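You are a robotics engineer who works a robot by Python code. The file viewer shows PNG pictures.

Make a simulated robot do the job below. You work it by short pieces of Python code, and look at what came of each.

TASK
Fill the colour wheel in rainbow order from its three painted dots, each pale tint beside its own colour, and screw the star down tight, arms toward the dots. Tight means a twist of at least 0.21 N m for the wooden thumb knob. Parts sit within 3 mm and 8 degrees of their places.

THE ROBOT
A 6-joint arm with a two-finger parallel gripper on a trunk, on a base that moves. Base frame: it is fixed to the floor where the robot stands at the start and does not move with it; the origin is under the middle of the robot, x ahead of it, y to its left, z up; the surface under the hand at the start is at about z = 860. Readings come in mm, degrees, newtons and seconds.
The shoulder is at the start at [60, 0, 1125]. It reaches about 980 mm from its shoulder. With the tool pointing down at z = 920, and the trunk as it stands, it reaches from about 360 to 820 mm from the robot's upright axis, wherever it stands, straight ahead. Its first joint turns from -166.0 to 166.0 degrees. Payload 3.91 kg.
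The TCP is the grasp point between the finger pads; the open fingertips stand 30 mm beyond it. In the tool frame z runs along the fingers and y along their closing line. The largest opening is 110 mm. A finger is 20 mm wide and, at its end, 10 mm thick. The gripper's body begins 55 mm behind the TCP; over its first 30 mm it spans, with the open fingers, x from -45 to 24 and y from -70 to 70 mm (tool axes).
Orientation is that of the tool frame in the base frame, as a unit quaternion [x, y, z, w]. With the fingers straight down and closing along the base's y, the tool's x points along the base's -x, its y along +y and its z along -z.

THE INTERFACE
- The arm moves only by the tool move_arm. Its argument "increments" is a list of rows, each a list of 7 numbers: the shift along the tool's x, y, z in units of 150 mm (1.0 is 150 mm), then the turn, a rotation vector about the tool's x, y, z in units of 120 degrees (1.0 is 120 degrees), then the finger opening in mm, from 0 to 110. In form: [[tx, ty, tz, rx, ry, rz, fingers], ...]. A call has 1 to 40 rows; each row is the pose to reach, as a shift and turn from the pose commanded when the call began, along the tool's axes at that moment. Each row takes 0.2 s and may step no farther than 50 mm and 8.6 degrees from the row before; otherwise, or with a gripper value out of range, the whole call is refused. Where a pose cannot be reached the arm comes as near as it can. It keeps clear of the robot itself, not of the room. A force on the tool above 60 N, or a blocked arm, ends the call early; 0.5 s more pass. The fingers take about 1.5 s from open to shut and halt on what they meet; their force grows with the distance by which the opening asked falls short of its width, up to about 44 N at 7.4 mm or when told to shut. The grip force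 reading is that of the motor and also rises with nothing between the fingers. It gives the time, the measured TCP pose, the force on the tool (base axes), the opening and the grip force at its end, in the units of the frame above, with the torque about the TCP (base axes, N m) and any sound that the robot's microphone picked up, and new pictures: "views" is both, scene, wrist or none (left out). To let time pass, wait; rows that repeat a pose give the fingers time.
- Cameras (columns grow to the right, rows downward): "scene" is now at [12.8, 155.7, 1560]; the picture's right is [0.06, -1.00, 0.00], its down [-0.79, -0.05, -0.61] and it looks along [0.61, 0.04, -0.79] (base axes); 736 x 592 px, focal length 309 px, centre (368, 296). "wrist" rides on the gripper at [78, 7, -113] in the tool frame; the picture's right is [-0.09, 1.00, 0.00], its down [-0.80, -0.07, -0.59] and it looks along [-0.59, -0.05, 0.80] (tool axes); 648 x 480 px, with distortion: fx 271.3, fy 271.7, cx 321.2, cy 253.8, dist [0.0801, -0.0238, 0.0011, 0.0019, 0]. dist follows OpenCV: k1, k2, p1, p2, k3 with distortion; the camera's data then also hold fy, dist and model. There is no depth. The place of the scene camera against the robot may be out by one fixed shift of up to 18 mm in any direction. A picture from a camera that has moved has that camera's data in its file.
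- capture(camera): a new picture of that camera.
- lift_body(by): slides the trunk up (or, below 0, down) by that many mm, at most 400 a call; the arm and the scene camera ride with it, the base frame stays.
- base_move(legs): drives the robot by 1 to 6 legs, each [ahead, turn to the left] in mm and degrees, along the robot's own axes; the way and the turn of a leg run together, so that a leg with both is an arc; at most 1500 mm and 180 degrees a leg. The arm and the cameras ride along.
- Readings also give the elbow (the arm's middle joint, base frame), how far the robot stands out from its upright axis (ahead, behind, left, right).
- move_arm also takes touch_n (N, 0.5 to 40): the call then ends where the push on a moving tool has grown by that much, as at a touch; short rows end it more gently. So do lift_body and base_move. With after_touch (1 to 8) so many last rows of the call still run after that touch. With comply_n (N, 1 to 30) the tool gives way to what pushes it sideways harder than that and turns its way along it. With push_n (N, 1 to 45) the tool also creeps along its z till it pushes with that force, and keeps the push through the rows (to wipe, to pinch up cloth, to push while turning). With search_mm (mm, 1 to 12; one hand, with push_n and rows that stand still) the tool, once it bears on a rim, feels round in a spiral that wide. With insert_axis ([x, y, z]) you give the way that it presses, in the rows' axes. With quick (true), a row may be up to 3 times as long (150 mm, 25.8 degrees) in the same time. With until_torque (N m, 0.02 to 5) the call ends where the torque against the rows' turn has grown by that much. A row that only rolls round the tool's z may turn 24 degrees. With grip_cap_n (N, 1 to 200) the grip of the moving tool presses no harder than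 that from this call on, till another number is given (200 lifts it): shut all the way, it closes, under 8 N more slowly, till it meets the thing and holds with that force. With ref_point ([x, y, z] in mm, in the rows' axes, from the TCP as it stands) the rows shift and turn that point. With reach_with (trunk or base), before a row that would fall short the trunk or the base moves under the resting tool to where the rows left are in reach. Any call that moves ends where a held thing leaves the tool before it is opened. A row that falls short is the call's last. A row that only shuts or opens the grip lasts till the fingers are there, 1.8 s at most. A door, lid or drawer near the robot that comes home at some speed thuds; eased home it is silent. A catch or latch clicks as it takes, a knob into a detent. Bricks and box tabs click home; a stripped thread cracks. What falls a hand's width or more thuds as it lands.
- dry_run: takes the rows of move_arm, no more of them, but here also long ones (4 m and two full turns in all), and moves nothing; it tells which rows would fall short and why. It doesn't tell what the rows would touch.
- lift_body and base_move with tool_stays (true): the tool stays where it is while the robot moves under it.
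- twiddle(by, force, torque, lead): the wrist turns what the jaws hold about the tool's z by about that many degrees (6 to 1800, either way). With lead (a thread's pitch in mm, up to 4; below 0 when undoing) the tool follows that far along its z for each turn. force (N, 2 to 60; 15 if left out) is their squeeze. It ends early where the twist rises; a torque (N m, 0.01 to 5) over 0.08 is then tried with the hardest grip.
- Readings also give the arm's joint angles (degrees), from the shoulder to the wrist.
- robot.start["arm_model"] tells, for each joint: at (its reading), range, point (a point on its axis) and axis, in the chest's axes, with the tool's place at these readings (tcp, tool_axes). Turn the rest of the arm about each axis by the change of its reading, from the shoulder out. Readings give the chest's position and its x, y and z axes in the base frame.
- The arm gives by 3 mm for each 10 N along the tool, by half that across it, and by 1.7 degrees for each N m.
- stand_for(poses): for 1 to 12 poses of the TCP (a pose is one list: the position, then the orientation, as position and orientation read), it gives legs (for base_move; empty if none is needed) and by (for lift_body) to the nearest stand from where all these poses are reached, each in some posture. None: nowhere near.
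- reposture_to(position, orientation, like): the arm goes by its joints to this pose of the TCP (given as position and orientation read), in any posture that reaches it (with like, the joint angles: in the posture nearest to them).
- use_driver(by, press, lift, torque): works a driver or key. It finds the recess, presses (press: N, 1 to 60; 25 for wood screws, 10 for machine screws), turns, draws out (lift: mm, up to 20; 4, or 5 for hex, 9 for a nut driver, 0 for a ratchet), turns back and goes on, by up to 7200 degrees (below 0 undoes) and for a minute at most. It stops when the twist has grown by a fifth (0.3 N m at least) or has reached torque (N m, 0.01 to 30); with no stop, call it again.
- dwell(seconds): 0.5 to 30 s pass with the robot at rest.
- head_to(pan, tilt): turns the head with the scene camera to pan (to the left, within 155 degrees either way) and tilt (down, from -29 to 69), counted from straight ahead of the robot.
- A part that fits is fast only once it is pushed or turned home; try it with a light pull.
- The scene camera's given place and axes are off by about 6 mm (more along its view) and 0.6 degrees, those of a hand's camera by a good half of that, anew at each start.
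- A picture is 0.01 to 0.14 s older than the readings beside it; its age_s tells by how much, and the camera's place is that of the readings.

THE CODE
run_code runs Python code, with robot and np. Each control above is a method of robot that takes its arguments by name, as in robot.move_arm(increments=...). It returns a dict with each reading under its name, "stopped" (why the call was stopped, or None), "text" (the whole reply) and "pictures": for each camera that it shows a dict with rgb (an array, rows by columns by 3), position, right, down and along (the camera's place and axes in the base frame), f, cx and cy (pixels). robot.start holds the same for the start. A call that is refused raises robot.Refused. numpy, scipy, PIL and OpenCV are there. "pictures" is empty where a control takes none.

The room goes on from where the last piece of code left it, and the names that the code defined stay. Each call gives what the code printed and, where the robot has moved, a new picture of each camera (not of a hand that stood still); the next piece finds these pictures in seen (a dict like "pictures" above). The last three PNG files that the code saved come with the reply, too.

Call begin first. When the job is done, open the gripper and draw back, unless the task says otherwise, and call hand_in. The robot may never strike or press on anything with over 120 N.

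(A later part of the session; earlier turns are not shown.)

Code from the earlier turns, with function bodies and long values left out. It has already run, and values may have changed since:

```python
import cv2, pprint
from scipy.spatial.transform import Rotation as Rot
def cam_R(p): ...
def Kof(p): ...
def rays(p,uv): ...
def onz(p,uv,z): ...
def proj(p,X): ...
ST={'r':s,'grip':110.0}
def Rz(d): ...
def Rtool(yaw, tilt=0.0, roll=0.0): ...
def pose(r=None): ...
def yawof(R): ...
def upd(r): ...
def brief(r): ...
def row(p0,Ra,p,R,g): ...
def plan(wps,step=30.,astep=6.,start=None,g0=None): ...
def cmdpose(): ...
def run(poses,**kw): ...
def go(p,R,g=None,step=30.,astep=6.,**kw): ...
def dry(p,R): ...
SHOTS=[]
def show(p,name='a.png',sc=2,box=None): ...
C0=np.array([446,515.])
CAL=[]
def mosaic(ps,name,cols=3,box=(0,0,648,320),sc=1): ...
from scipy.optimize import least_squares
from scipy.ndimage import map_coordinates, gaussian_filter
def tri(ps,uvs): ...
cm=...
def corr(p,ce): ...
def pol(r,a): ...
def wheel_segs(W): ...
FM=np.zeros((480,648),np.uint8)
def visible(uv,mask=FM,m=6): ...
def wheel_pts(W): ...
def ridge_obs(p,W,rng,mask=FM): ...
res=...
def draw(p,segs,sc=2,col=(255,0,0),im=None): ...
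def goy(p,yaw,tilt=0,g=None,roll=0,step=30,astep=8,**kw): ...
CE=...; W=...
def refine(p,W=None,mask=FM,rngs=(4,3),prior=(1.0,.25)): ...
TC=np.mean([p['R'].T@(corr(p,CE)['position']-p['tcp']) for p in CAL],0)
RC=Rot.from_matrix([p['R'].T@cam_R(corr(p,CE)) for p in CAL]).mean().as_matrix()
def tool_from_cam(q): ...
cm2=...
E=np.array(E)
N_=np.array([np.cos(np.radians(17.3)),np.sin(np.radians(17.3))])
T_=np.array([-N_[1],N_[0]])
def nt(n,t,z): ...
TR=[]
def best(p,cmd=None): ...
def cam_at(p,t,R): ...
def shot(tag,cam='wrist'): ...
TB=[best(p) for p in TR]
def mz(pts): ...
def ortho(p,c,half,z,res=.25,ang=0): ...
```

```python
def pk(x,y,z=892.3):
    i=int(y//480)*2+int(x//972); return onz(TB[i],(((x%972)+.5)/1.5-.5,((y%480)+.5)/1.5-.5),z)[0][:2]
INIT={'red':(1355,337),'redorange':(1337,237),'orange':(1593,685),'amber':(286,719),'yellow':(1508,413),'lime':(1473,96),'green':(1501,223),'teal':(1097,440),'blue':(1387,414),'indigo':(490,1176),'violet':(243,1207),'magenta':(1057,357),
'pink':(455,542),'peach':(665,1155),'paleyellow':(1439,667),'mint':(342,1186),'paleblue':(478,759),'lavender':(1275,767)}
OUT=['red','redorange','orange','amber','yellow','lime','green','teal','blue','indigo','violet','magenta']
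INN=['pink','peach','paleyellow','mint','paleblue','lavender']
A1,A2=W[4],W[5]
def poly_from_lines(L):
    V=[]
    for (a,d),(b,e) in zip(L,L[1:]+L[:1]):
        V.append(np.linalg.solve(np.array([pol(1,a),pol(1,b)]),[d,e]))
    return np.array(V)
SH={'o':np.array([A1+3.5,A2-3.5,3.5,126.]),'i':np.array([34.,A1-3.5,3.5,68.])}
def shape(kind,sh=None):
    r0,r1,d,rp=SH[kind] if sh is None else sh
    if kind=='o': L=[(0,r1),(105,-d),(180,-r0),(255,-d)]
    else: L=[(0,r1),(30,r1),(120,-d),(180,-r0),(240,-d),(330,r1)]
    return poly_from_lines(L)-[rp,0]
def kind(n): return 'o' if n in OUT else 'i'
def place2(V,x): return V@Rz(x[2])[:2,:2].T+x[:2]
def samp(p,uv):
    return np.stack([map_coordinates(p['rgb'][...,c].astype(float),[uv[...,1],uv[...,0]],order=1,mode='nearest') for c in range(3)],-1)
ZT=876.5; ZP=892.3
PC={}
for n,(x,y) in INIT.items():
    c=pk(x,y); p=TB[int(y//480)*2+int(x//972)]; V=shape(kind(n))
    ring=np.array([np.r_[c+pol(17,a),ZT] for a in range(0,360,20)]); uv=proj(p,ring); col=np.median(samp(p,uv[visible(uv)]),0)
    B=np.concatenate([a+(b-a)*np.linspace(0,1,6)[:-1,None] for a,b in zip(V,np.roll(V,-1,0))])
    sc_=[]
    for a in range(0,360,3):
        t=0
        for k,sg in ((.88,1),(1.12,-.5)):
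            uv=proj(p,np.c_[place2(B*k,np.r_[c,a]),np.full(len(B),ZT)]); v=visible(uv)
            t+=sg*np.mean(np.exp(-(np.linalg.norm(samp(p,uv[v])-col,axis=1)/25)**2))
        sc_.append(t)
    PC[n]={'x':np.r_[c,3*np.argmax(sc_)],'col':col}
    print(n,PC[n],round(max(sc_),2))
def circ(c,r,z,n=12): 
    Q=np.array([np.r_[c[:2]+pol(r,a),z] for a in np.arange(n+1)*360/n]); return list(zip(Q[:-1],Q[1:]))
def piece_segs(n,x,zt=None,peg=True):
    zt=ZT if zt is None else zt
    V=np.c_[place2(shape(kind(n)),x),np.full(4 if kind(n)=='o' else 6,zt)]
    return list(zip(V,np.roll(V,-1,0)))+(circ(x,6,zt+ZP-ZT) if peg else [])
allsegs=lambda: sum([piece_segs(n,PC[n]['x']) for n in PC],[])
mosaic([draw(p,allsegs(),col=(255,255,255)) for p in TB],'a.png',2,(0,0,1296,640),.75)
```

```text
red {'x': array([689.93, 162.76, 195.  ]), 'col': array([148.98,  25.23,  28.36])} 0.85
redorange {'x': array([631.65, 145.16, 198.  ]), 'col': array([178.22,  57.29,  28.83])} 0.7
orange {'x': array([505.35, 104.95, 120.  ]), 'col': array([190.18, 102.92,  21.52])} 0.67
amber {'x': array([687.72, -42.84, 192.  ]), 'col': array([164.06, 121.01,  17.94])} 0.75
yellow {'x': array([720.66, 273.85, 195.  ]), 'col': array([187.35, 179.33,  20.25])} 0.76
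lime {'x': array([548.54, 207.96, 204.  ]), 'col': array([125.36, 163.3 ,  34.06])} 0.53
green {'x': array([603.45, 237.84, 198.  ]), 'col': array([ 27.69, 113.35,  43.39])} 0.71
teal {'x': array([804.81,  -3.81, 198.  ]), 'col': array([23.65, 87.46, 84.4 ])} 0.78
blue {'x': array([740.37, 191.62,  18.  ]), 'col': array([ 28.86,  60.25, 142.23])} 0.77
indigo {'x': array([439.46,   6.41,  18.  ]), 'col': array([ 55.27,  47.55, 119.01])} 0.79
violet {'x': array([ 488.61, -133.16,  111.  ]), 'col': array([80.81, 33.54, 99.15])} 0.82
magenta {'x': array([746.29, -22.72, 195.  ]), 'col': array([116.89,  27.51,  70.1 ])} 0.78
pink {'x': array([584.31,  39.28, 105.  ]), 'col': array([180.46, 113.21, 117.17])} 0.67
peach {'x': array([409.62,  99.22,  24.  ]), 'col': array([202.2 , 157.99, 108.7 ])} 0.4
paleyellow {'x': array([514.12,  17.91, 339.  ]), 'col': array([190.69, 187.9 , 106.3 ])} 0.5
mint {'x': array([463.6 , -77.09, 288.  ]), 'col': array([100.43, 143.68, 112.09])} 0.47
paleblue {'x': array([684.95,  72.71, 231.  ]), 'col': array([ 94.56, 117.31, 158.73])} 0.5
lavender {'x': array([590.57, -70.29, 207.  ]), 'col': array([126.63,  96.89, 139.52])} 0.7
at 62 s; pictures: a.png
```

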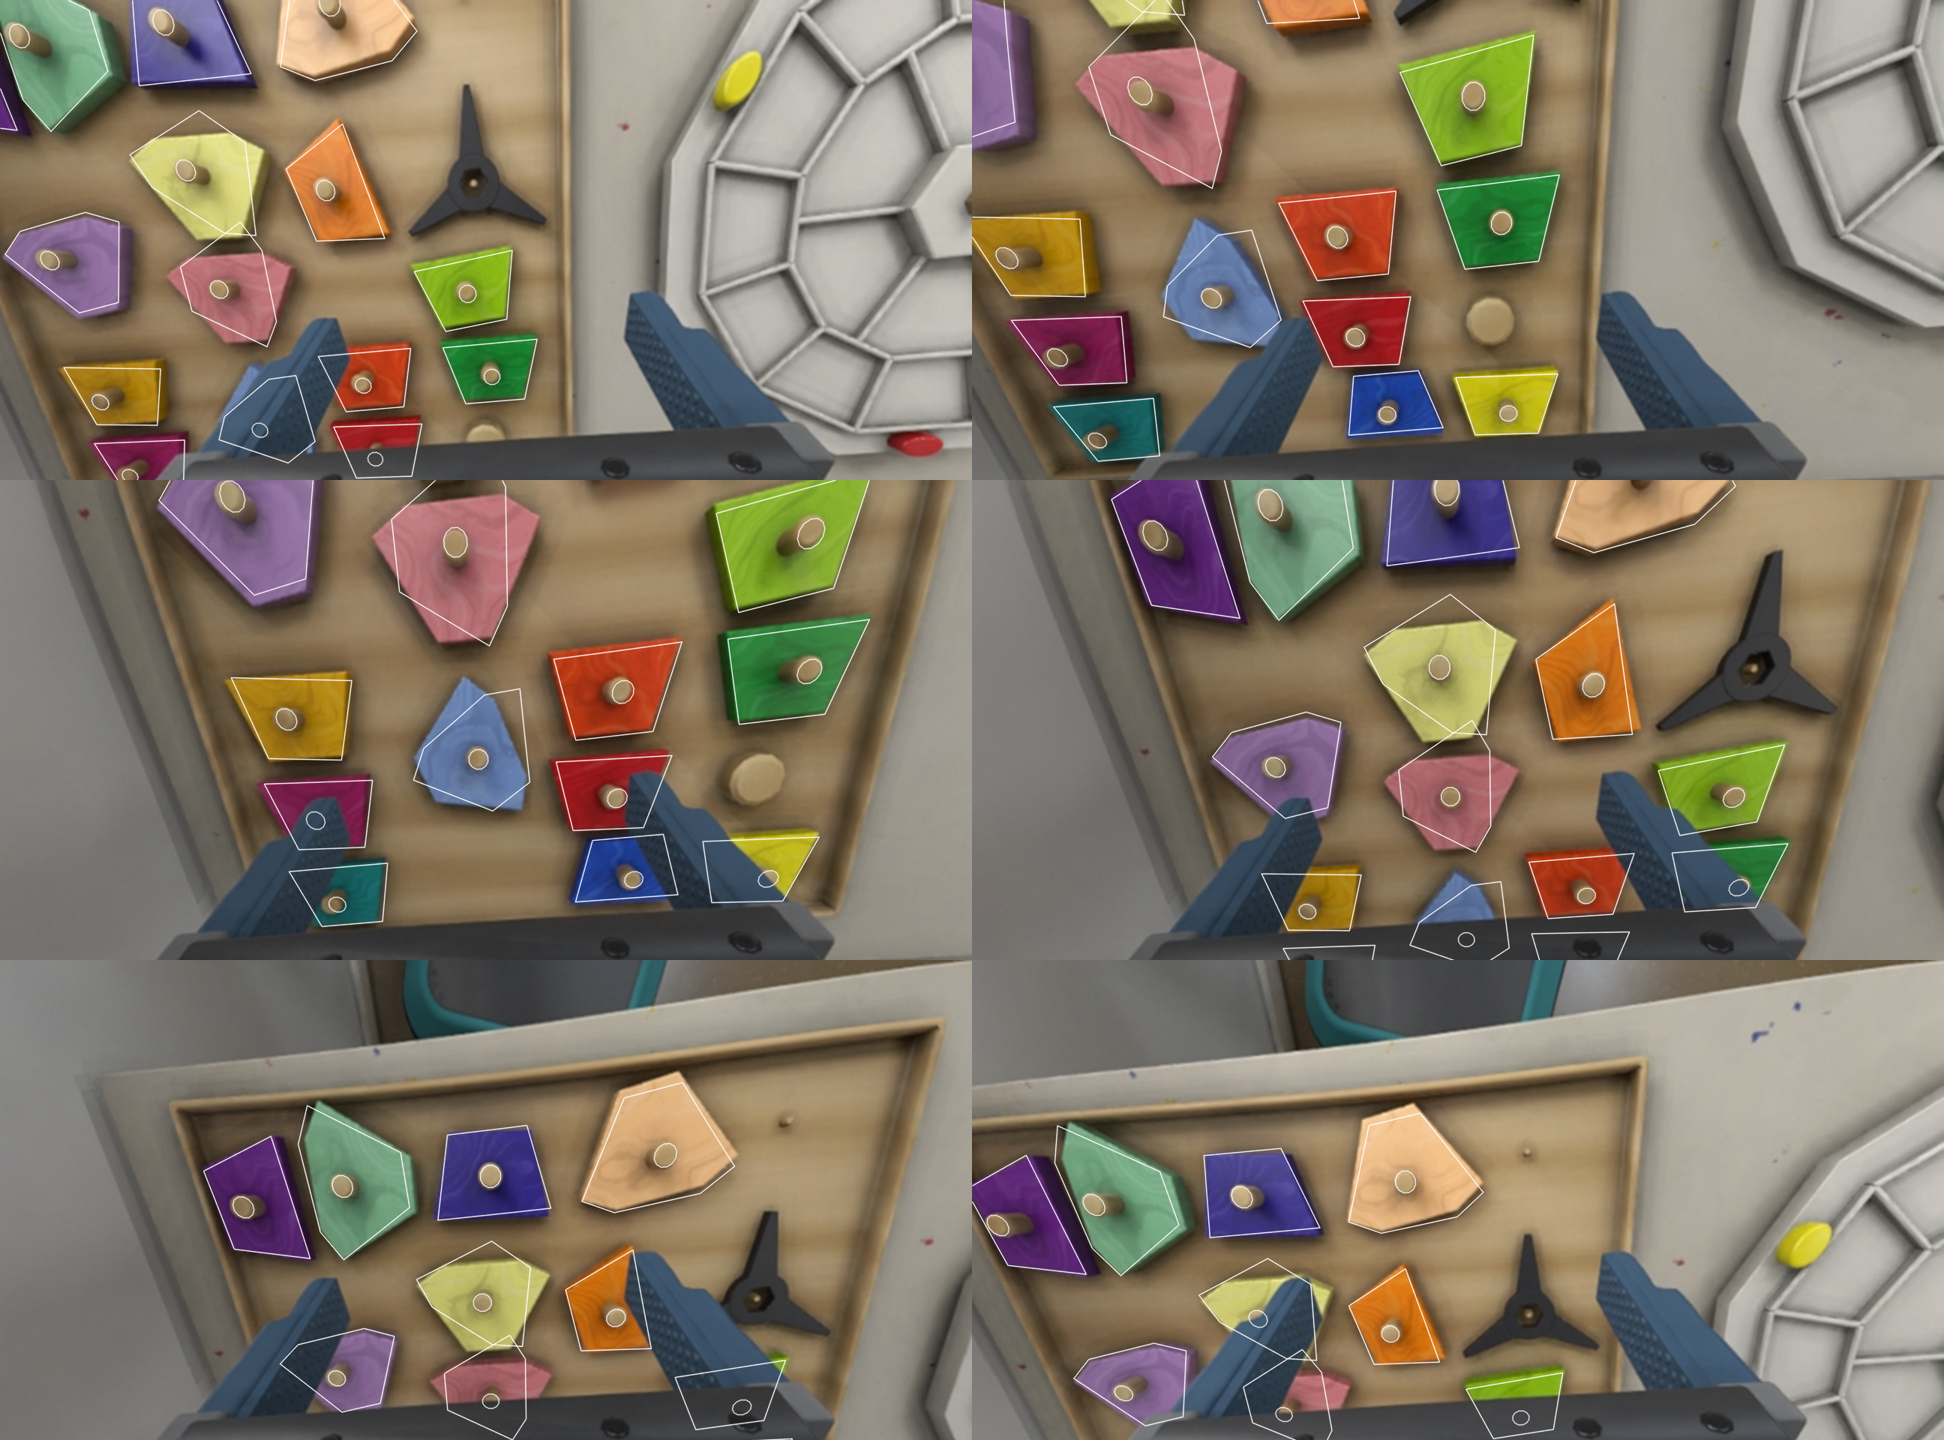

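```python
GEO={'zt':876.5,'th':10.,'ph':15.8,'pr':6.}
def model_pts(k,x,cam,sh=None,geo=None,zt=None,sel=None,R3=None):
    """points on silhouette; returns X, tangent D, type, sel (fixed choice)"""
    g=geo or GEO; zt=g['zt'] if zt is None else zt
    V=shape(k,sh); X=[];D=[];Nn=[]
    cnt={'o':[7,5,4,5],'i':[5,2,6,3,6,2]}[k]
    # edge i runs from V[i-1] to V[i]
    for i in range(len(V)):
        a,b=V[i-1],V[i]; d=(b-a)/np.linalg.norm(b-a)
        for t in np.linspace(.15,.85,cnt[i]) if cnt[i]>2 else (.35,.65):
            X.append(np.r_[a+(b-a)*t,0]); D.append(np.r_[d,0]); Nn.append([d[1],-d[0],0])
    ne=len(X)
    for a in range(0,360,20):
        X.append(np.r_[pol(g['pr'],a),g['ph']]); D.append(np.r_[pol(1,a+90),0]); Nn.append(np.r_[pol(1,a),0])
    Rw=Rz(x[2]) if R3 is None else R3@Rz(x[2])
    X=np.array(X)@Rw.T+np.r_[x[:2],zt]; D=np.array(D)@Rw.T; Nn=np.array(Nn)@Rw.T
    if sel is None:
        v=cam-X; v/=np.linalg.norm(v,axis=1)[:,None]; f=(v*Nn).sum(1)
        sel=np.where(f>0,1,0); sel[ne:]=np.where(f[ne:]>0.03,-1,2)
    X[sel==1]-=g['th']*Rw[:,2]
    return X,D,Nn,sel
def feat(p):
    if 'feat' not in p:
        im=gaussian_filter(p['rgb'].astype(float),(.6,.6,0)); L=im.mean(2,keepdims=True)
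        p['feat']=np.concatenate([(im-L)*1.0,L*.6],2)
    return p['feat']
def edge_obs(p,X,D,Nn,use,rng,mask=FM,thr=3.):
    uv=proj(p,X); t=proj(p,X+D)-uv; t/=np.linalg.norm(t,axis=1)[:,None]; n=np.c_[-t[:,1],t[:,0]]
    ss=np.arange(-rng-.5,rng+.51,.1); F=feat(p); pr=0
    for k in (-1,0,1):
        Q=uv[:,None]+ss[None,:,None]*n[:,None]+k*t[:,None]
        pr=pr+np.stack([map_coordinates(F[...,c],[Q[...,1],Q[...,0]],order=1,mode='nearest') for c in range(4)],-1)/3
    gm=np.linalg.norm(pr[:,10:]-pr[:,:-10],axis=2); s2=ss[5:-5]
    gm=gaussian_filter(gm,(0,3))
    j=gm.argmax(1); ok=use&visible(uv,mask)&(j>0)&(j<len(s2)-1)&(gm.max(1)>thr)
    return np.where(ok)[0],(uv+s2[j][:,None]*n)[ok],n[ok]
WT={0:1.,1:.4,2:.8}
def piece_obs(k,x,p,rng,mask=FM,zt=None,peg=True,R3=None):
    X,D,Nn,sel=model_pts(k,x,p['position'],zt=zt,R3=R3)
    if ((X-p['position'])@p['along']).min()<30: return None
    i,u,n=edge_obs(p,X,D,Nn,(sel>=0)&(peg|(sel!=2)),rng,mask)
    if len(i)<5: return None
    return p,sel,i,u,n,np.array([WT[t] for t in sel[i]])
def piece_res(k,x,ob,sh=None,geo=None,zt=None,R3=None):
    p,sel,i,u,n,w=ob; X=model_pts(k,x,p['position'],sh,geo,zt,sel,R3)[0]
    return ((proj(p,X[i])-u)*n).sum(1)*w
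def fit_piece(n,x,views,rngs=(5,3,2),mask=FM,zt=None):
    k=kind(n)
    for rng in rngs:
        obs=[o for o in (piece_obs(k,x,p,rng,mask,zt) for p in views) if o]
        o=least_squares(lambda x:np.concatenate([piece_res(k,x,ob,zt=zt) for ob in obs]),x,loss='soft_l1',f_scale=.5); x=o.x
    return x,np.median(np.abs(o.fun)),len(o.fun)
SH['i'][3]=65
for n,a in {'pink':195,'paleyellow':197,'paleblue':288,'mint':283}.items(): PC[n]['x'][2]=a
for it in range(2):
    for n in PC: PC[n]['x'],e,m=fit_piece(n,PC[n]['x'],TB)
    OBS={n:[o for o in (piece_obs(kind(n),PC[n]['x'],p,2.5) for p in TB) if o] for n in PC}
    names=list(PC)
    def unpack(v): return {'o':v[0:4],'i':v[4:8]},dict(zt=v[8],th=v[9],ph=v[10],pr=v[11])
    def f(v):
        sh,g=unpack(v)
        return np.concatenate([piece_res(kind(n),v[12+3*j:15+3*j],ob,sh[kind(n)],g) for j,n in enumerate(names) for ob in OBS[n]]+[[(v[2]-3.5)*3,(v[6]-3.5)*3]])
    from scipy.sparse import lil_matrix
    v0=np.r_[SH['o'],SH['i'],GEO['zt'],GEO['th'],GEO['ph'],GEO['pr'],np.concatenate([PC[n]['x'] for n in names])]
    Sp=lil_matrix((len(f(v0)),len(v0))); Sp[:,:12]=1; a=0
    for j,n in enumerate(names):
        m=sum(len(ob[2]) for ob in OBS[n]); Sp[a:a+m,12+3*j:15+3*j]=1; a+=m
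    o=least_squares(f,v0,loss='soft_l1',f_scale=.5,jac_sparsity=Sp,max_nfev=8)
    SH,GEO=unpack(o.x.copy())
    for j,n in enumerate(names): PC[n]['x']=o.x[12+3*j:15+3*j].copy()
    print(SH,GEO,np.median(np.abs(o.fun)))
ZT=GEO['zt']; ZP=ZT+GEO['ph']
for n in PC: print(n,PC[n]['x'])
mosaic([draw(p,allsegs(),col=(255,255,255)) for p in TB],'a.png',2,(0,0,1296,640),.75)
```

```text
{'o': array([103.14, 151.14,   3.5 , 127.32]), 'i': array([35.53, 94.38,  3.42, 66.26])} {'zt': np.float64(876.2225131476268), 'th': np.float64(8.607064029065144), 'ph': np.float64(15.742873070055678), 'pr': np.float64(6.386443781205212)} 0.3248599492266657
{'o': array([103.32, 151.56,   3.5 , 127.44]), 'i': array([36.83, 95.21,  3.51, 68.19])} {'zt': np.float64(876.3243307943836), 'th': np.float64(8.202838273256605), 'ph': np.float64(15.553427752269757), 'pr': np.float64(6.518262071282802)} 0.3284060904860307
red [690.93 161.73 197.21]
redorange [631.31 143.43 197.19]
orange [505.03 104.98 124.56]
amber [688.49 -44.03 196.82]
yellow [721.9  273.85 197.31]
lime [547.83 207.24 202.28]
green [602.76 237.15 196.83]
teal [807.52  -7.41 194.71]
blue [741.92 190.87  16.78]
indigo [439.47   6.04  13.54]
violet [ 488.94 -134.44  108.46]
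magenta [748.2  -25.39 196.56]
pink [585.26  39.65 205.51]
peach [408.43  98.79  19.32]
paleyellow [514.79  18.22 205.24]
mint [463.66 -77.61 290.75]
paleblue [684.54  72.06 282.76]
lavender [591.06 -72.3  214.35]
at 62 s; pictures: a.png
```

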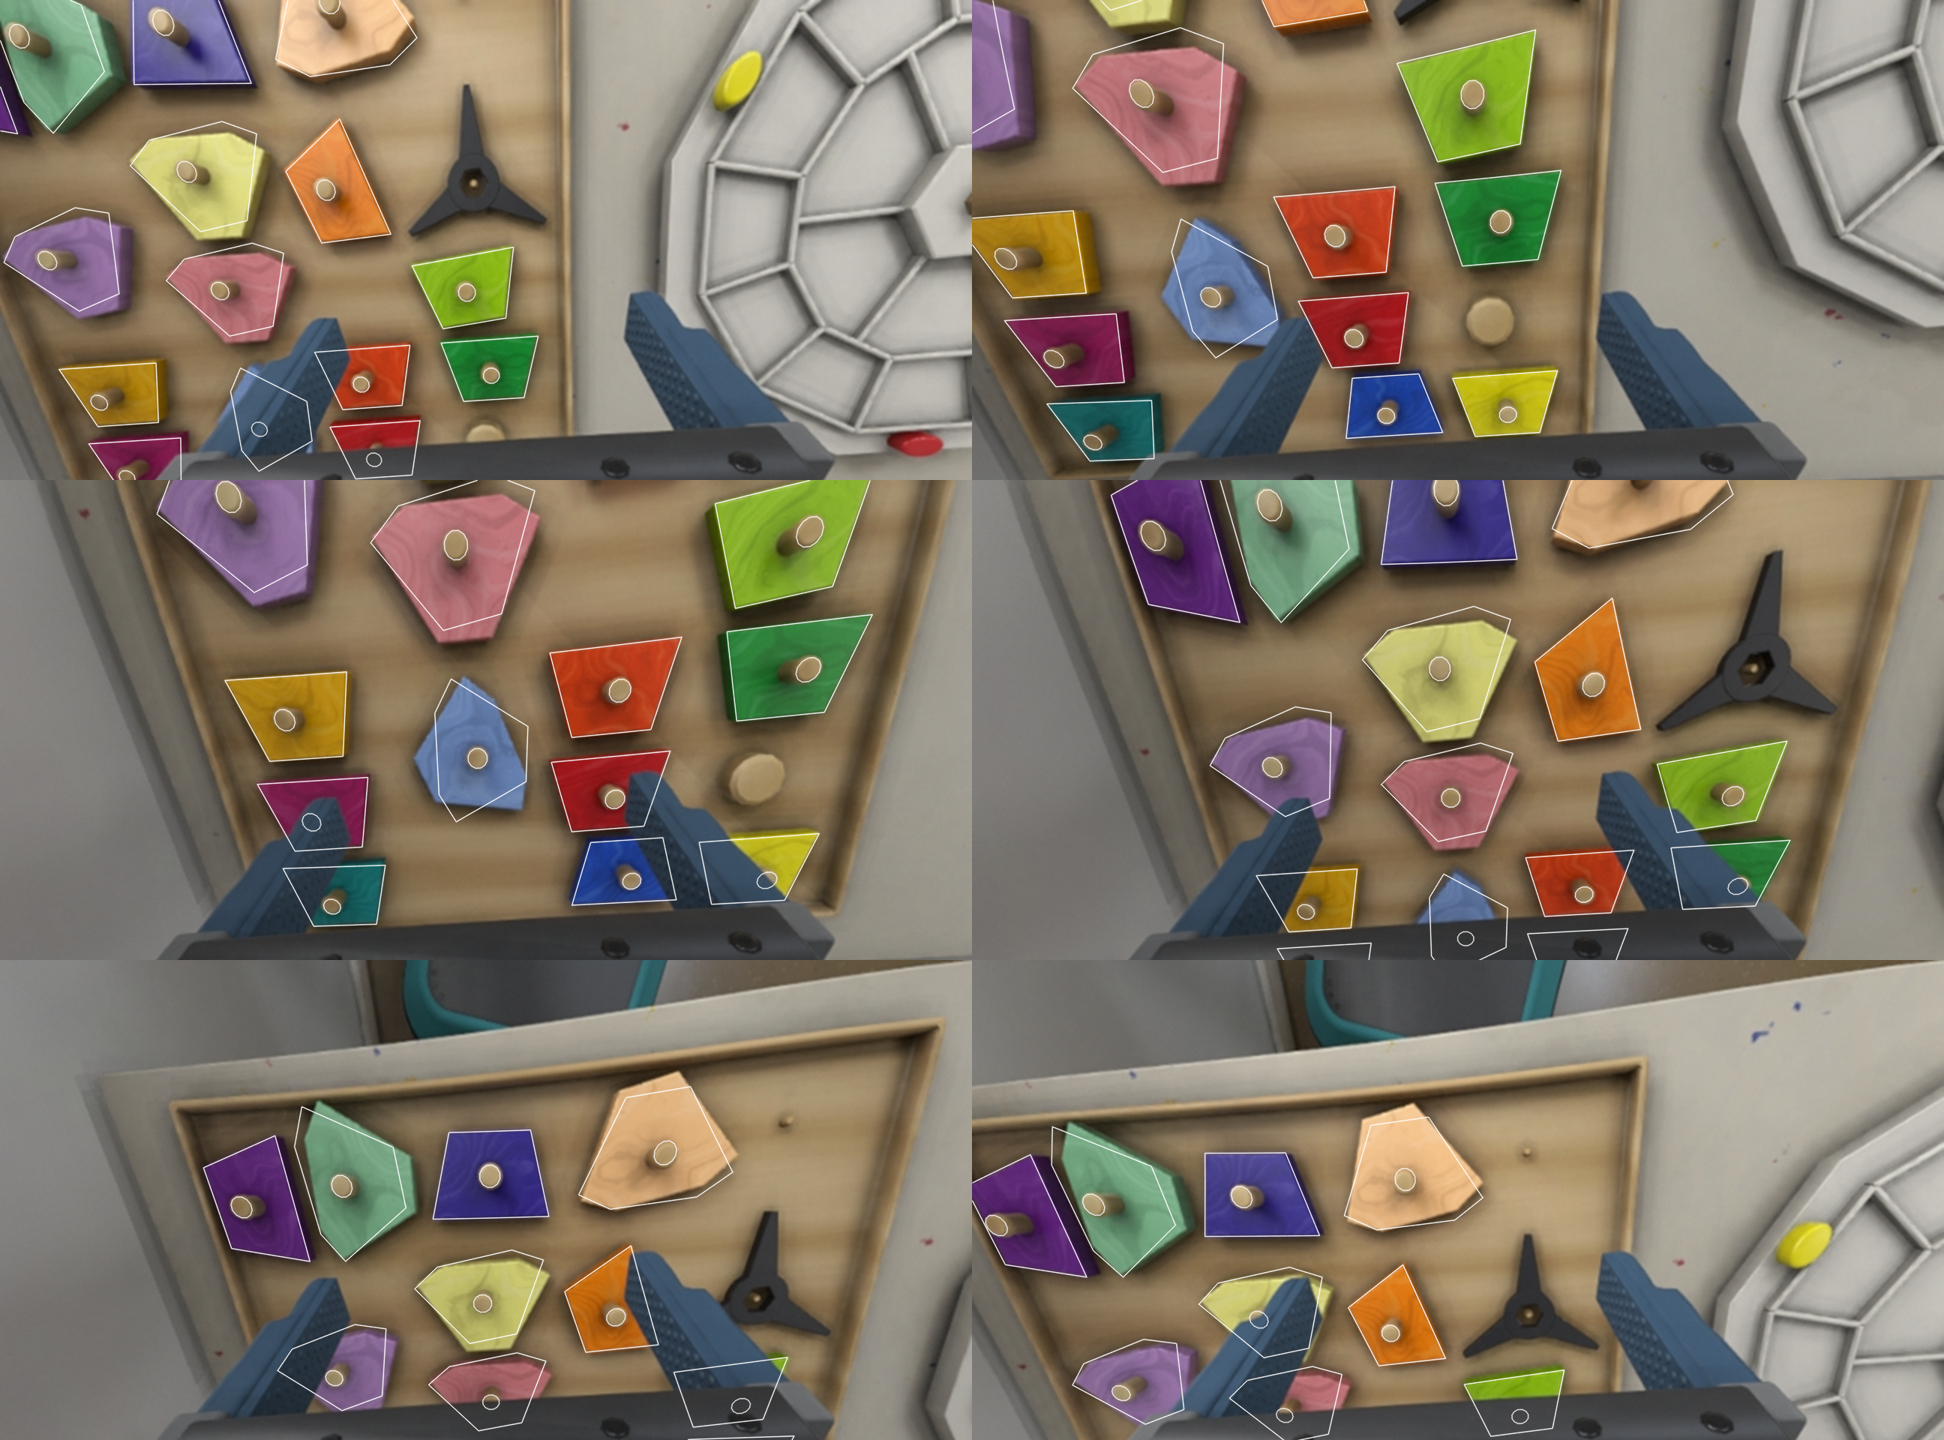

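```python
def grid(im,res,step=10):
    im=im.copy(); h=im.shape[0]; c=h//2
    for k in range(-20,21):
        v=int(c+k*step/res)
        if 0<=v<h:
            col=(255,255,255) if k else (255,0,0)
            im[v,::4]=col; im[::4,v]=col
    return im
L=[('pink',2),('peach',5),('paleyellow',3),('mint',4),('paleblue',2),('lavender',3)]
ims=[grid(ortho(TB[i],PC[n]['x'],60,876.3,.25,17.3),.25) for n,i in L]
ims+=[grid(ortho(TB[0],(477.3,196.4),60,873,.25,17.3),.25),grid(ortho(TB[1],(662.4,247),60,882,.25,17.3),.25)]
mosaic(ims,'a.png',4,(0,0,480,480))
```

```text
at 62 s; pictures: a.png
```

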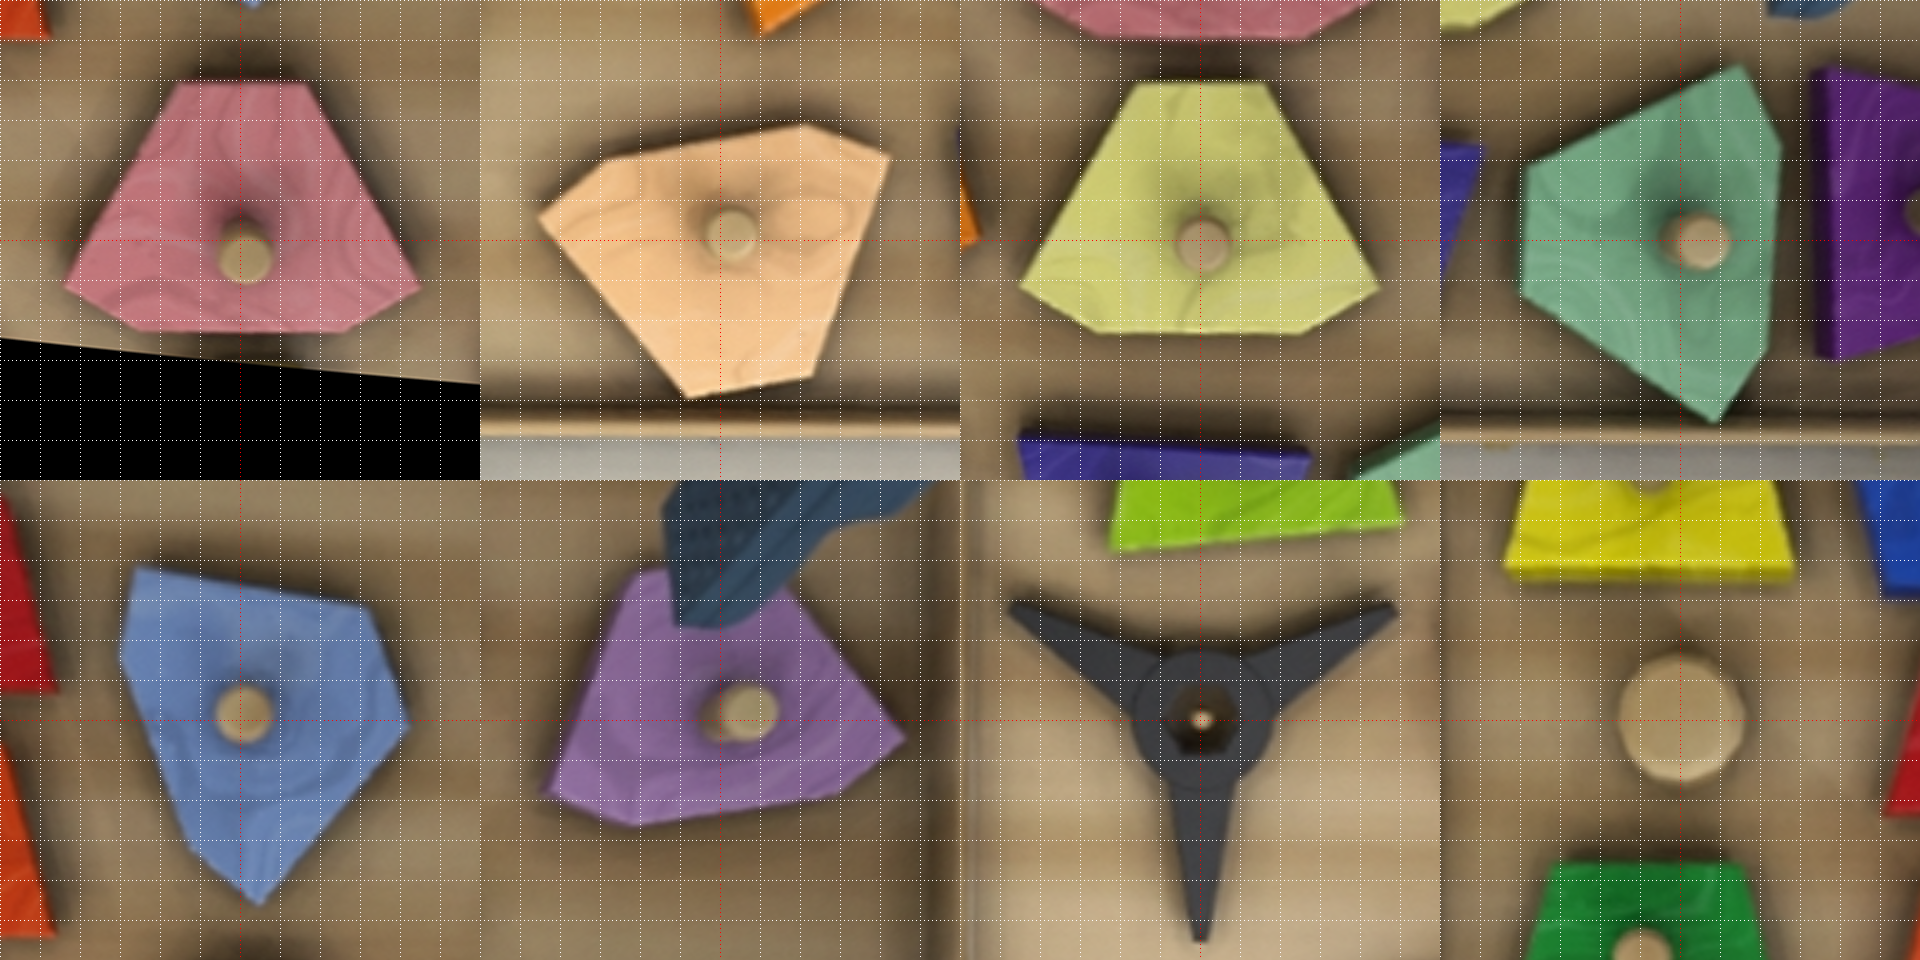

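```python
SH={'o':np.array([99.6,147.8,2.55,123.7]),'i':np.array([32.7,95.2,2.5,72.])}
for n,a in {'pink':197,'paleyellow':197,'paleblue':127,'mint':283,'peach':28,'lavender':206}.items(): PC[n]['x'][2]=a
for it in range(2):
    for n in PC: PC[n]['x'],e,m=fit_piece(n,PC[n]['x'],TB)
    OBS={n:[o for o in (piece_obs(kind(n),PC[n]['x'],p,2.5) for p in TB) if o] for n in PC}
    def f(v):
        sh,g=unpack(v)
        return np.concatenate([piece_res(kind(n),v[12+3*j:15+3*j],ob,sh[kind(n)],g) for j,n in enumerate(names) for ob in OBS[n]]+[[(v[2]-v[6])*30,((v[0]+v[5])/2-A1)*30]])
    v0=np.r_[SH['o'],SH['i'],GEO['zt'],GEO['th'],GEO['ph'],GEO['pr'],np.concatenate([PC[n]['x'] for n in names])]
    Sp=lil_matrix((len(f(v0)),len(v0))); Sp[:,:12]=1; a=0
    for j,n in enumerate(names):
        m=sum(len(ob[2]) for ob in OBS[n]); Sp[a:a+m,12+3*j:15+3*j]=1; a+=m
    o=least_squares(f,v0,loss='soft_l1',f_scale=.5,jac_sparsity=Sp,max_nfev=8)
    SH,GEO=unpack(o.x.copy())
    for j,n in enumerate(names): PC[n]['x']=o.x[12+3*j:15+3*j].copy()
    print(SH,GEO,np.median(np.abs(o.fun)))
ZT=GEO['zt']; ZP=ZT+GEO['ph']
for n in PC: print(n,PC[n]['x'], 'n,t',PC[n]['x'][:2]@N_,PC[n]['x'][:2]@T_)
mosaic([draw(p,allsegs(),col=(255,255,255)) for p in TB[1:5]],'a.png',2,(0,0,1296,640),.75)
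show(CAL[3],'b.png',5,(180,100,440,280))
show(CAL[5],'c.png',5,(60,0,380,200))
```

```text
{'o': array([ 99.78, 147.94,   2.55, 123.84]), 'i': array([32.78, 95.27,  2.63, 72.07])} {'zt': np.float64(876.3024049223349), 'th': np.float64(8.2150184970875), 'ph': np.float64(15.57181289010546), 'pr': np.float64(6.51943767134599)} 0.3130062823172792
{'o': array([ 99.88, 148.01,   2.64, 123.92]), 'i': array([32.82, 95.31,  2.61, 72.08])} {'zt': np.float64(876.2852148231049), 'th': np.float64(8.24763597781888), 'ph': np.float64(15.60403968853307), 'pr': np.float64(6.516414067523395)} 0.3138404326648419
red [690.97 161.74 197.22] n,t 707.803624875802 -51.05312455698768
redorange [631.32 143.44 197.16] n,t 645.4140078234278 -50.78378347519674
orange [505.04 104.97 124.55] n,t 513.4074401518076 -49.95963310404056
amber [688.5  -44.05 196.8 ] n,t 644.2505484802389 -246.80338983368617
yellow [721.82 273.85 197.51] n,t 770.6018082822393 46.8087676319615
lime [547.82 207.26 202.23] n,t 584.6741232509694 34.97508156232638
green [602.77 237.18 196.88] n,t 646.0277044399353 47.20066150614113
teal [807.45  -7.28 195.05] n,t 768.7515932094515 -247.06575360102343
blue [741.92 190.86  16.75] n,t 765.1095199188878 -38.40137027342564
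indigo [439.45   6.06  13.5 ] n,t 421.3723012644309 -124.89806137756878
violet [ 488.94 -134.43  108.44] n,t 426.8448838017997 -273.75199211051574
magenta [748.22 -25.43 196.76] n,t 706.807728291298 -246.78219554730853
pink [585.58  39.82 196.64] n,t 570.9292380221286 -136.1214089902912
peach [409.98  99.2   27.44] n,t 420.9367476517656 -27.207544024375878
paleyellow [514.7   18.41 196.91] n,t 496.89289259721477 -135.48291858289218
mint [463.73 -77.78 282.63] n,t 419.6240409094935 -212.1600163367806
paleblue [684.73  72.24 127.22] n,t 675.2367123840992 -134.64688560953192
lavender [591.02 -72.08 205.96] n,t 542.8514267795962 -244.57280761455053
at 62 s; pictures: a.png, b.png, c.png
```

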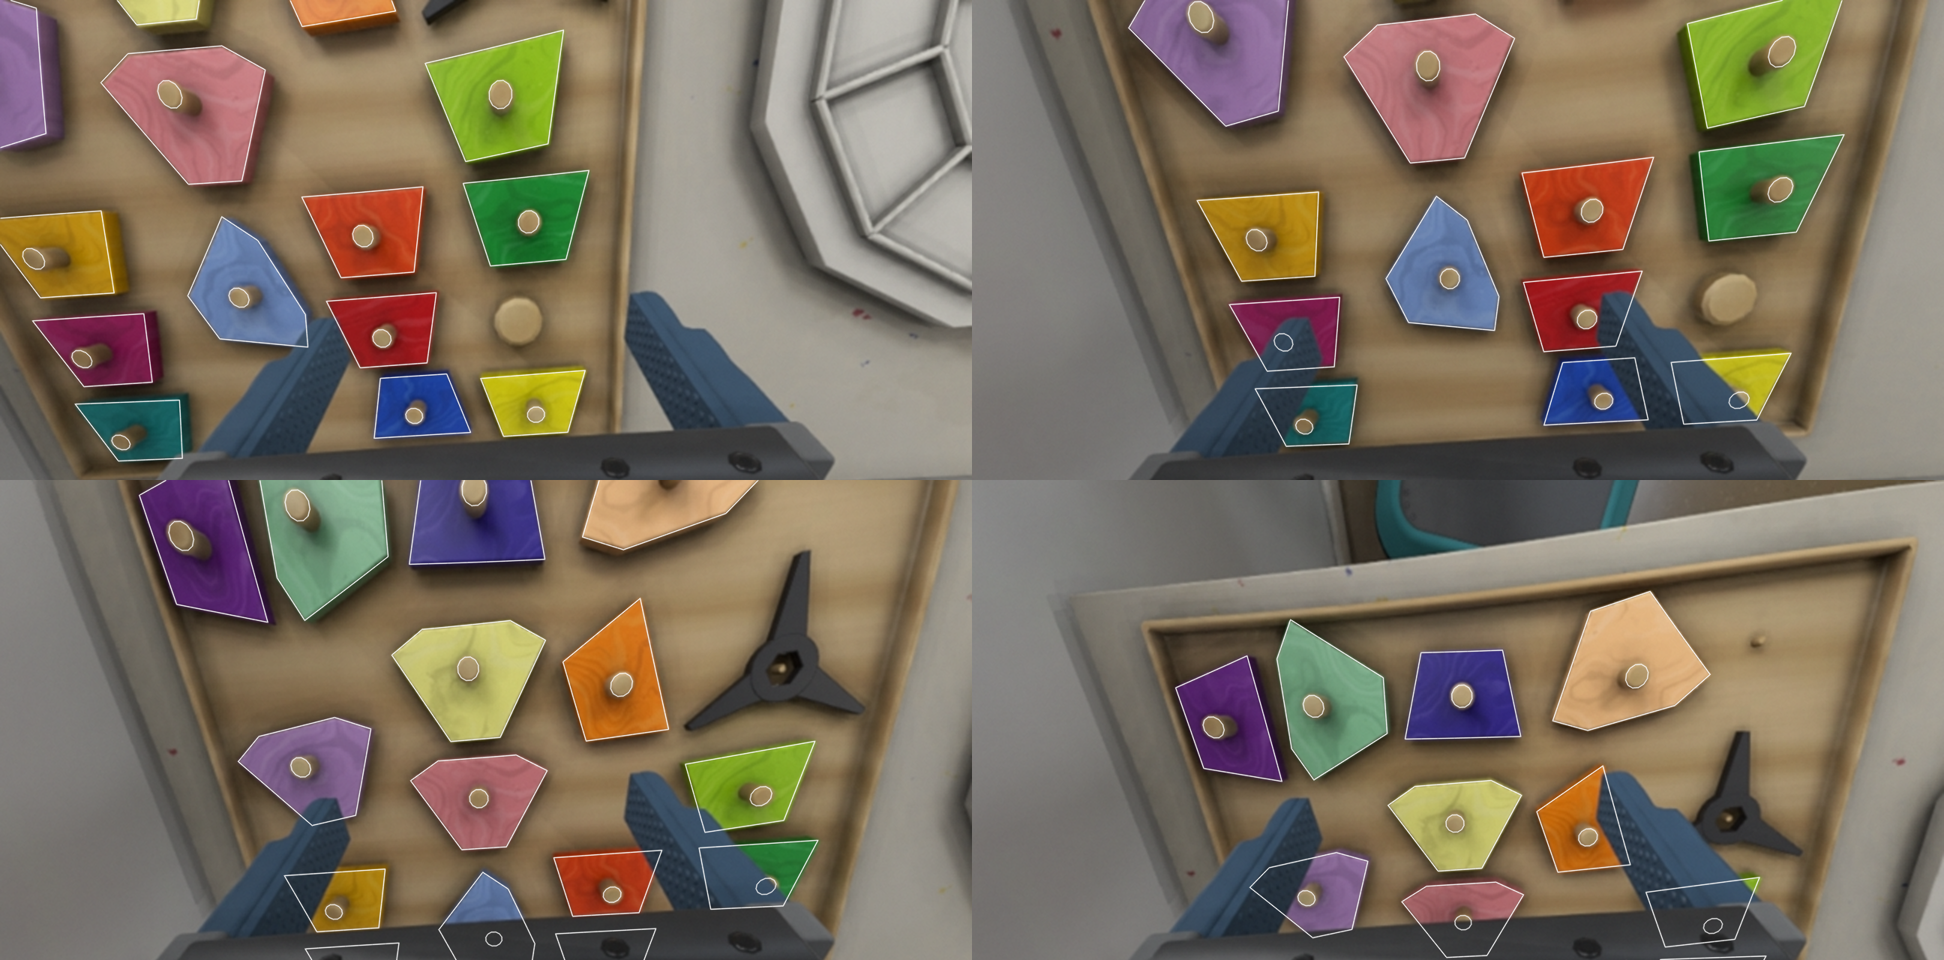

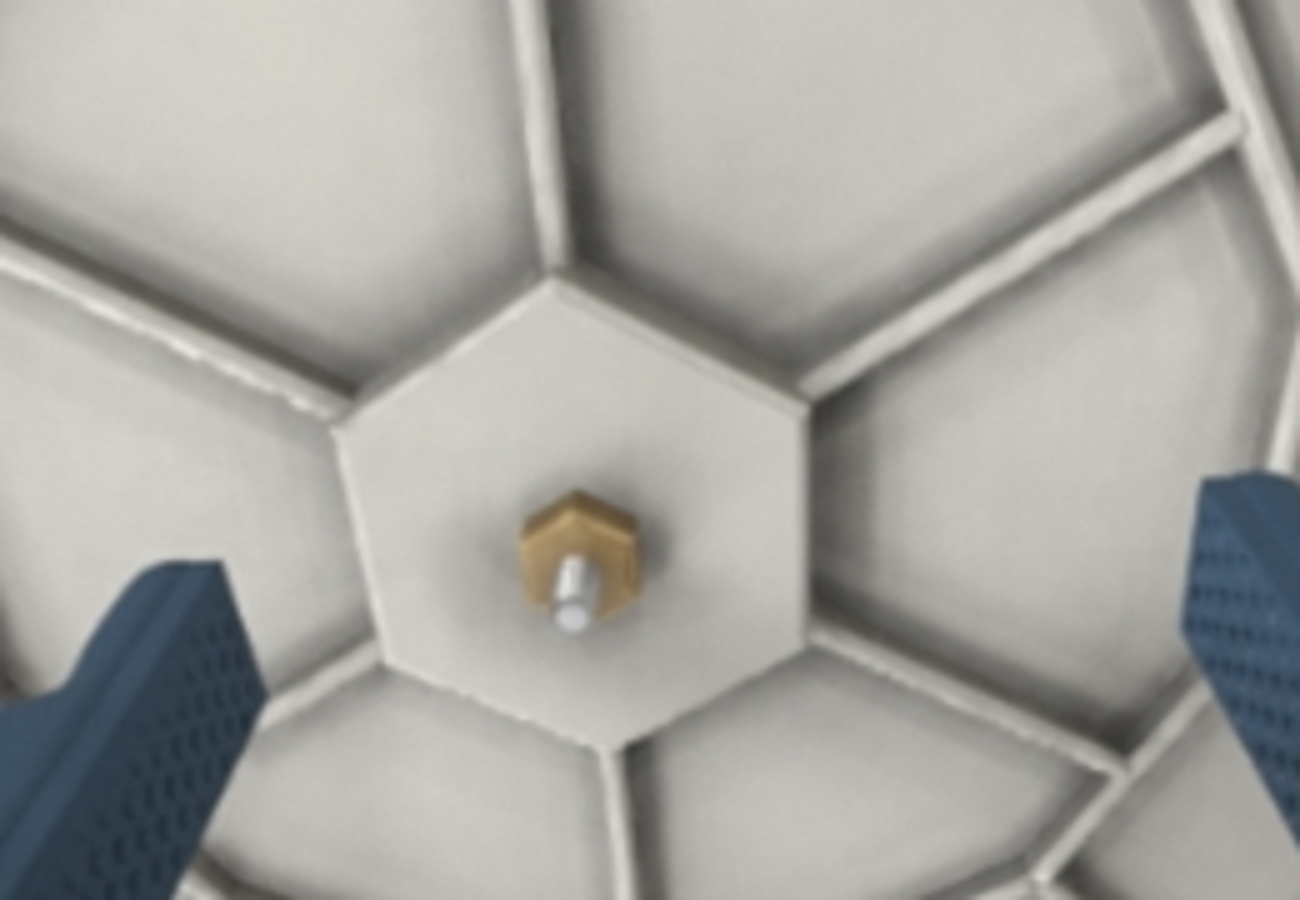

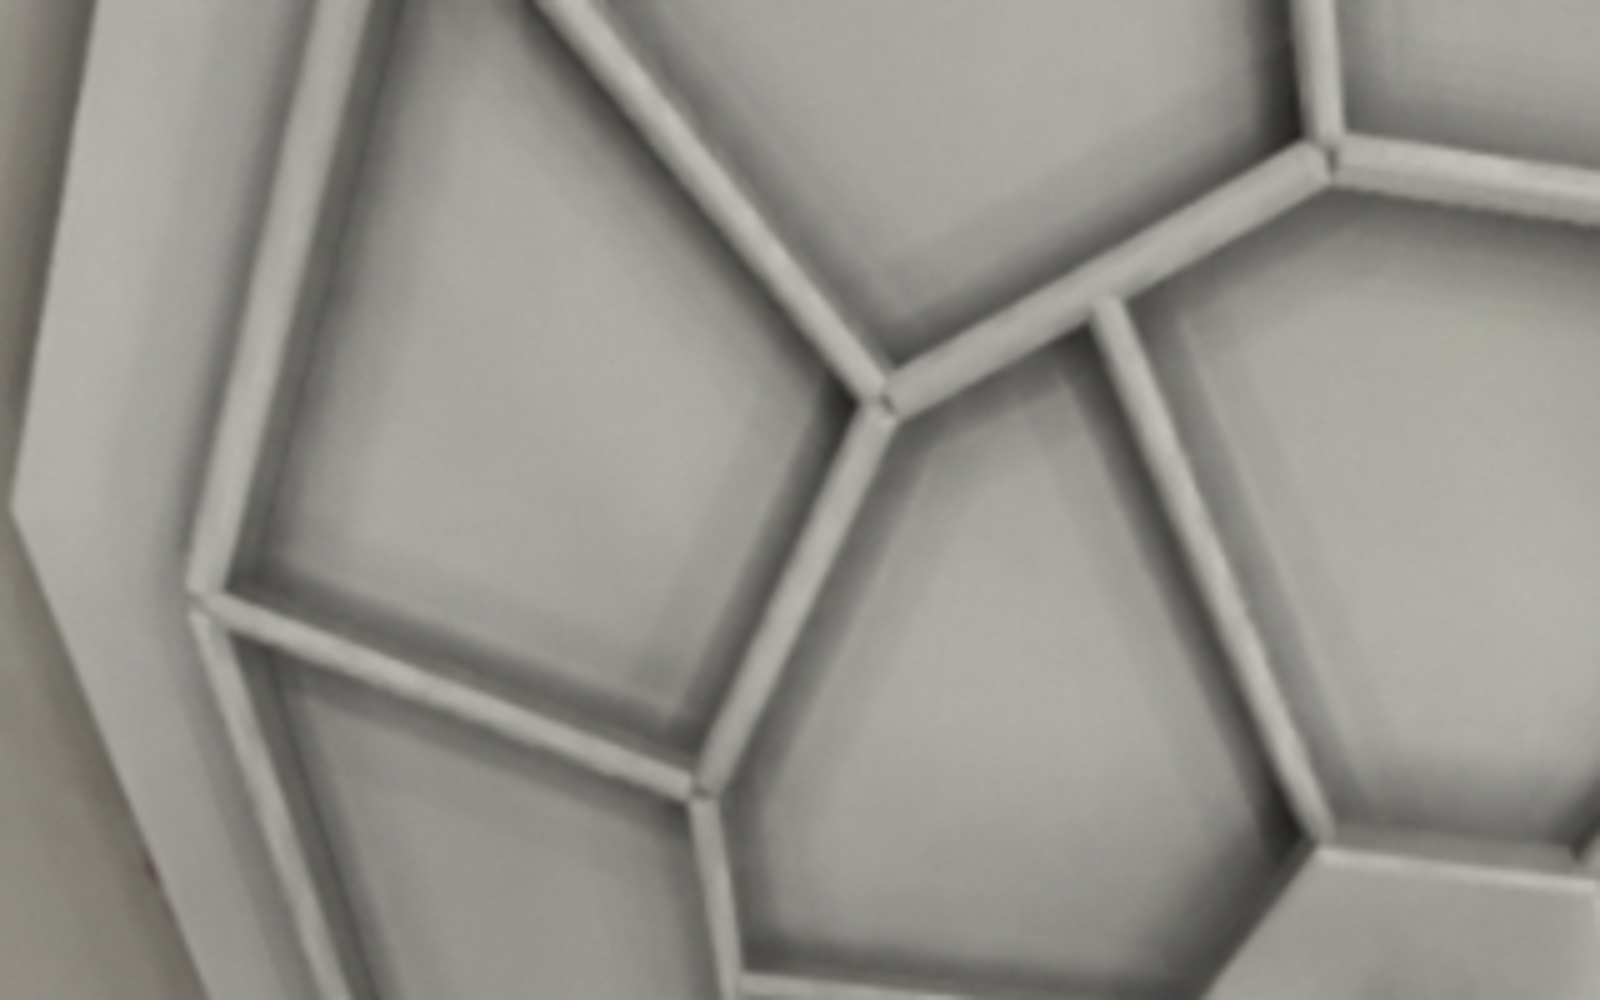

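```python
TOOLCAM=dict(TR[0]); TOOLCAM=cam_at(TOOLCAM,np.zeros(3),np.eye(3))
def fmask(w,m=1.5):
    M=np.zeros((480,648),np.uint8)
    cv2.fillPoly(M,[np.array([(0,480),(60,345),(120,298),(520,276),(562,300),(648,420),(648,480)])],1)
    for sg in (1,-1):
        for (z0,z1,t0,t1,h0,h1) in ((30+m,10,10,14,10,10),(12,-55,22,26,11,12)):
            pts=[(x*(h+m),sg*y,z) for z,t,h in ((z0,t0,h0),(z1,t1,h1)) for x in (1,-1) for y in (w/2-m,w/2+t+m)]
            cv2.fillConvexPoly(M,cv2.convexHull(proj(TOOLCAM,pts).astype(np.int32)),1)
    return M
def outline(im,M,sc=2,col=(255,255,0)):
    cs,_=cv2.findContours(cv2.resize(M,None,fx=sc,fy=sc,interpolation=cv2.INTER_NEAREST),cv2.RETR_LIST,cv2.CHAIN_APPROX_NONE); cv2.drawContours(im,cs,-1,col,1); return im
PHI=W[2]; WC=W[:2].copy()
TGT={n:np.r_[WC+pol(124.4,PHI-30*i),PHI-30*i] for i,n in enumerate(OUT)}
TGT.update({n:np.r_[WC+pol(72.,PHI-60*i),PHI-60*i] for i,n in enumerate(INN)})
n='red'
r=goy(np.r_[PC[n]['x'][:2],990],10,0,40); r=goy(np.r_[PC[n]['x'][:2],935],10,0,40,step=20); r=upd(robot.dwell(seconds=.5)); brief(r); print(r['stands out'])
p=shot('hover'); M=fmask(40)
x,e,m=fit_piece(n,PC[n]['x'],[p],mask=M); print(x,PC[n]['x'],e,m)
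im=outline(draw(p,allsegs(),3,(255,255,255)),fmask(40,0),3); show(im[:1000],'a.png',1)
```

```text
t 66.0 p [690.9 160.5 936.5] yaw 10.0 z [ -0.1  -0.1 -57.3] F [-1.1, -0.4, -0.6] T [0.01, 0.02, 0.01] w 40.5 gf 0.1 J [-14.4, 52.0, 0.0, 76.4, -0.1, 51.8, 4.4] stop None {}
[745.0, 260.0, 263.0, 263.0]
[690.91 161.13 197.03] [690.97 161.74 197.22] 0.16782570201758984 26
at 66 s; pictures: scene, wrist, a.png
```

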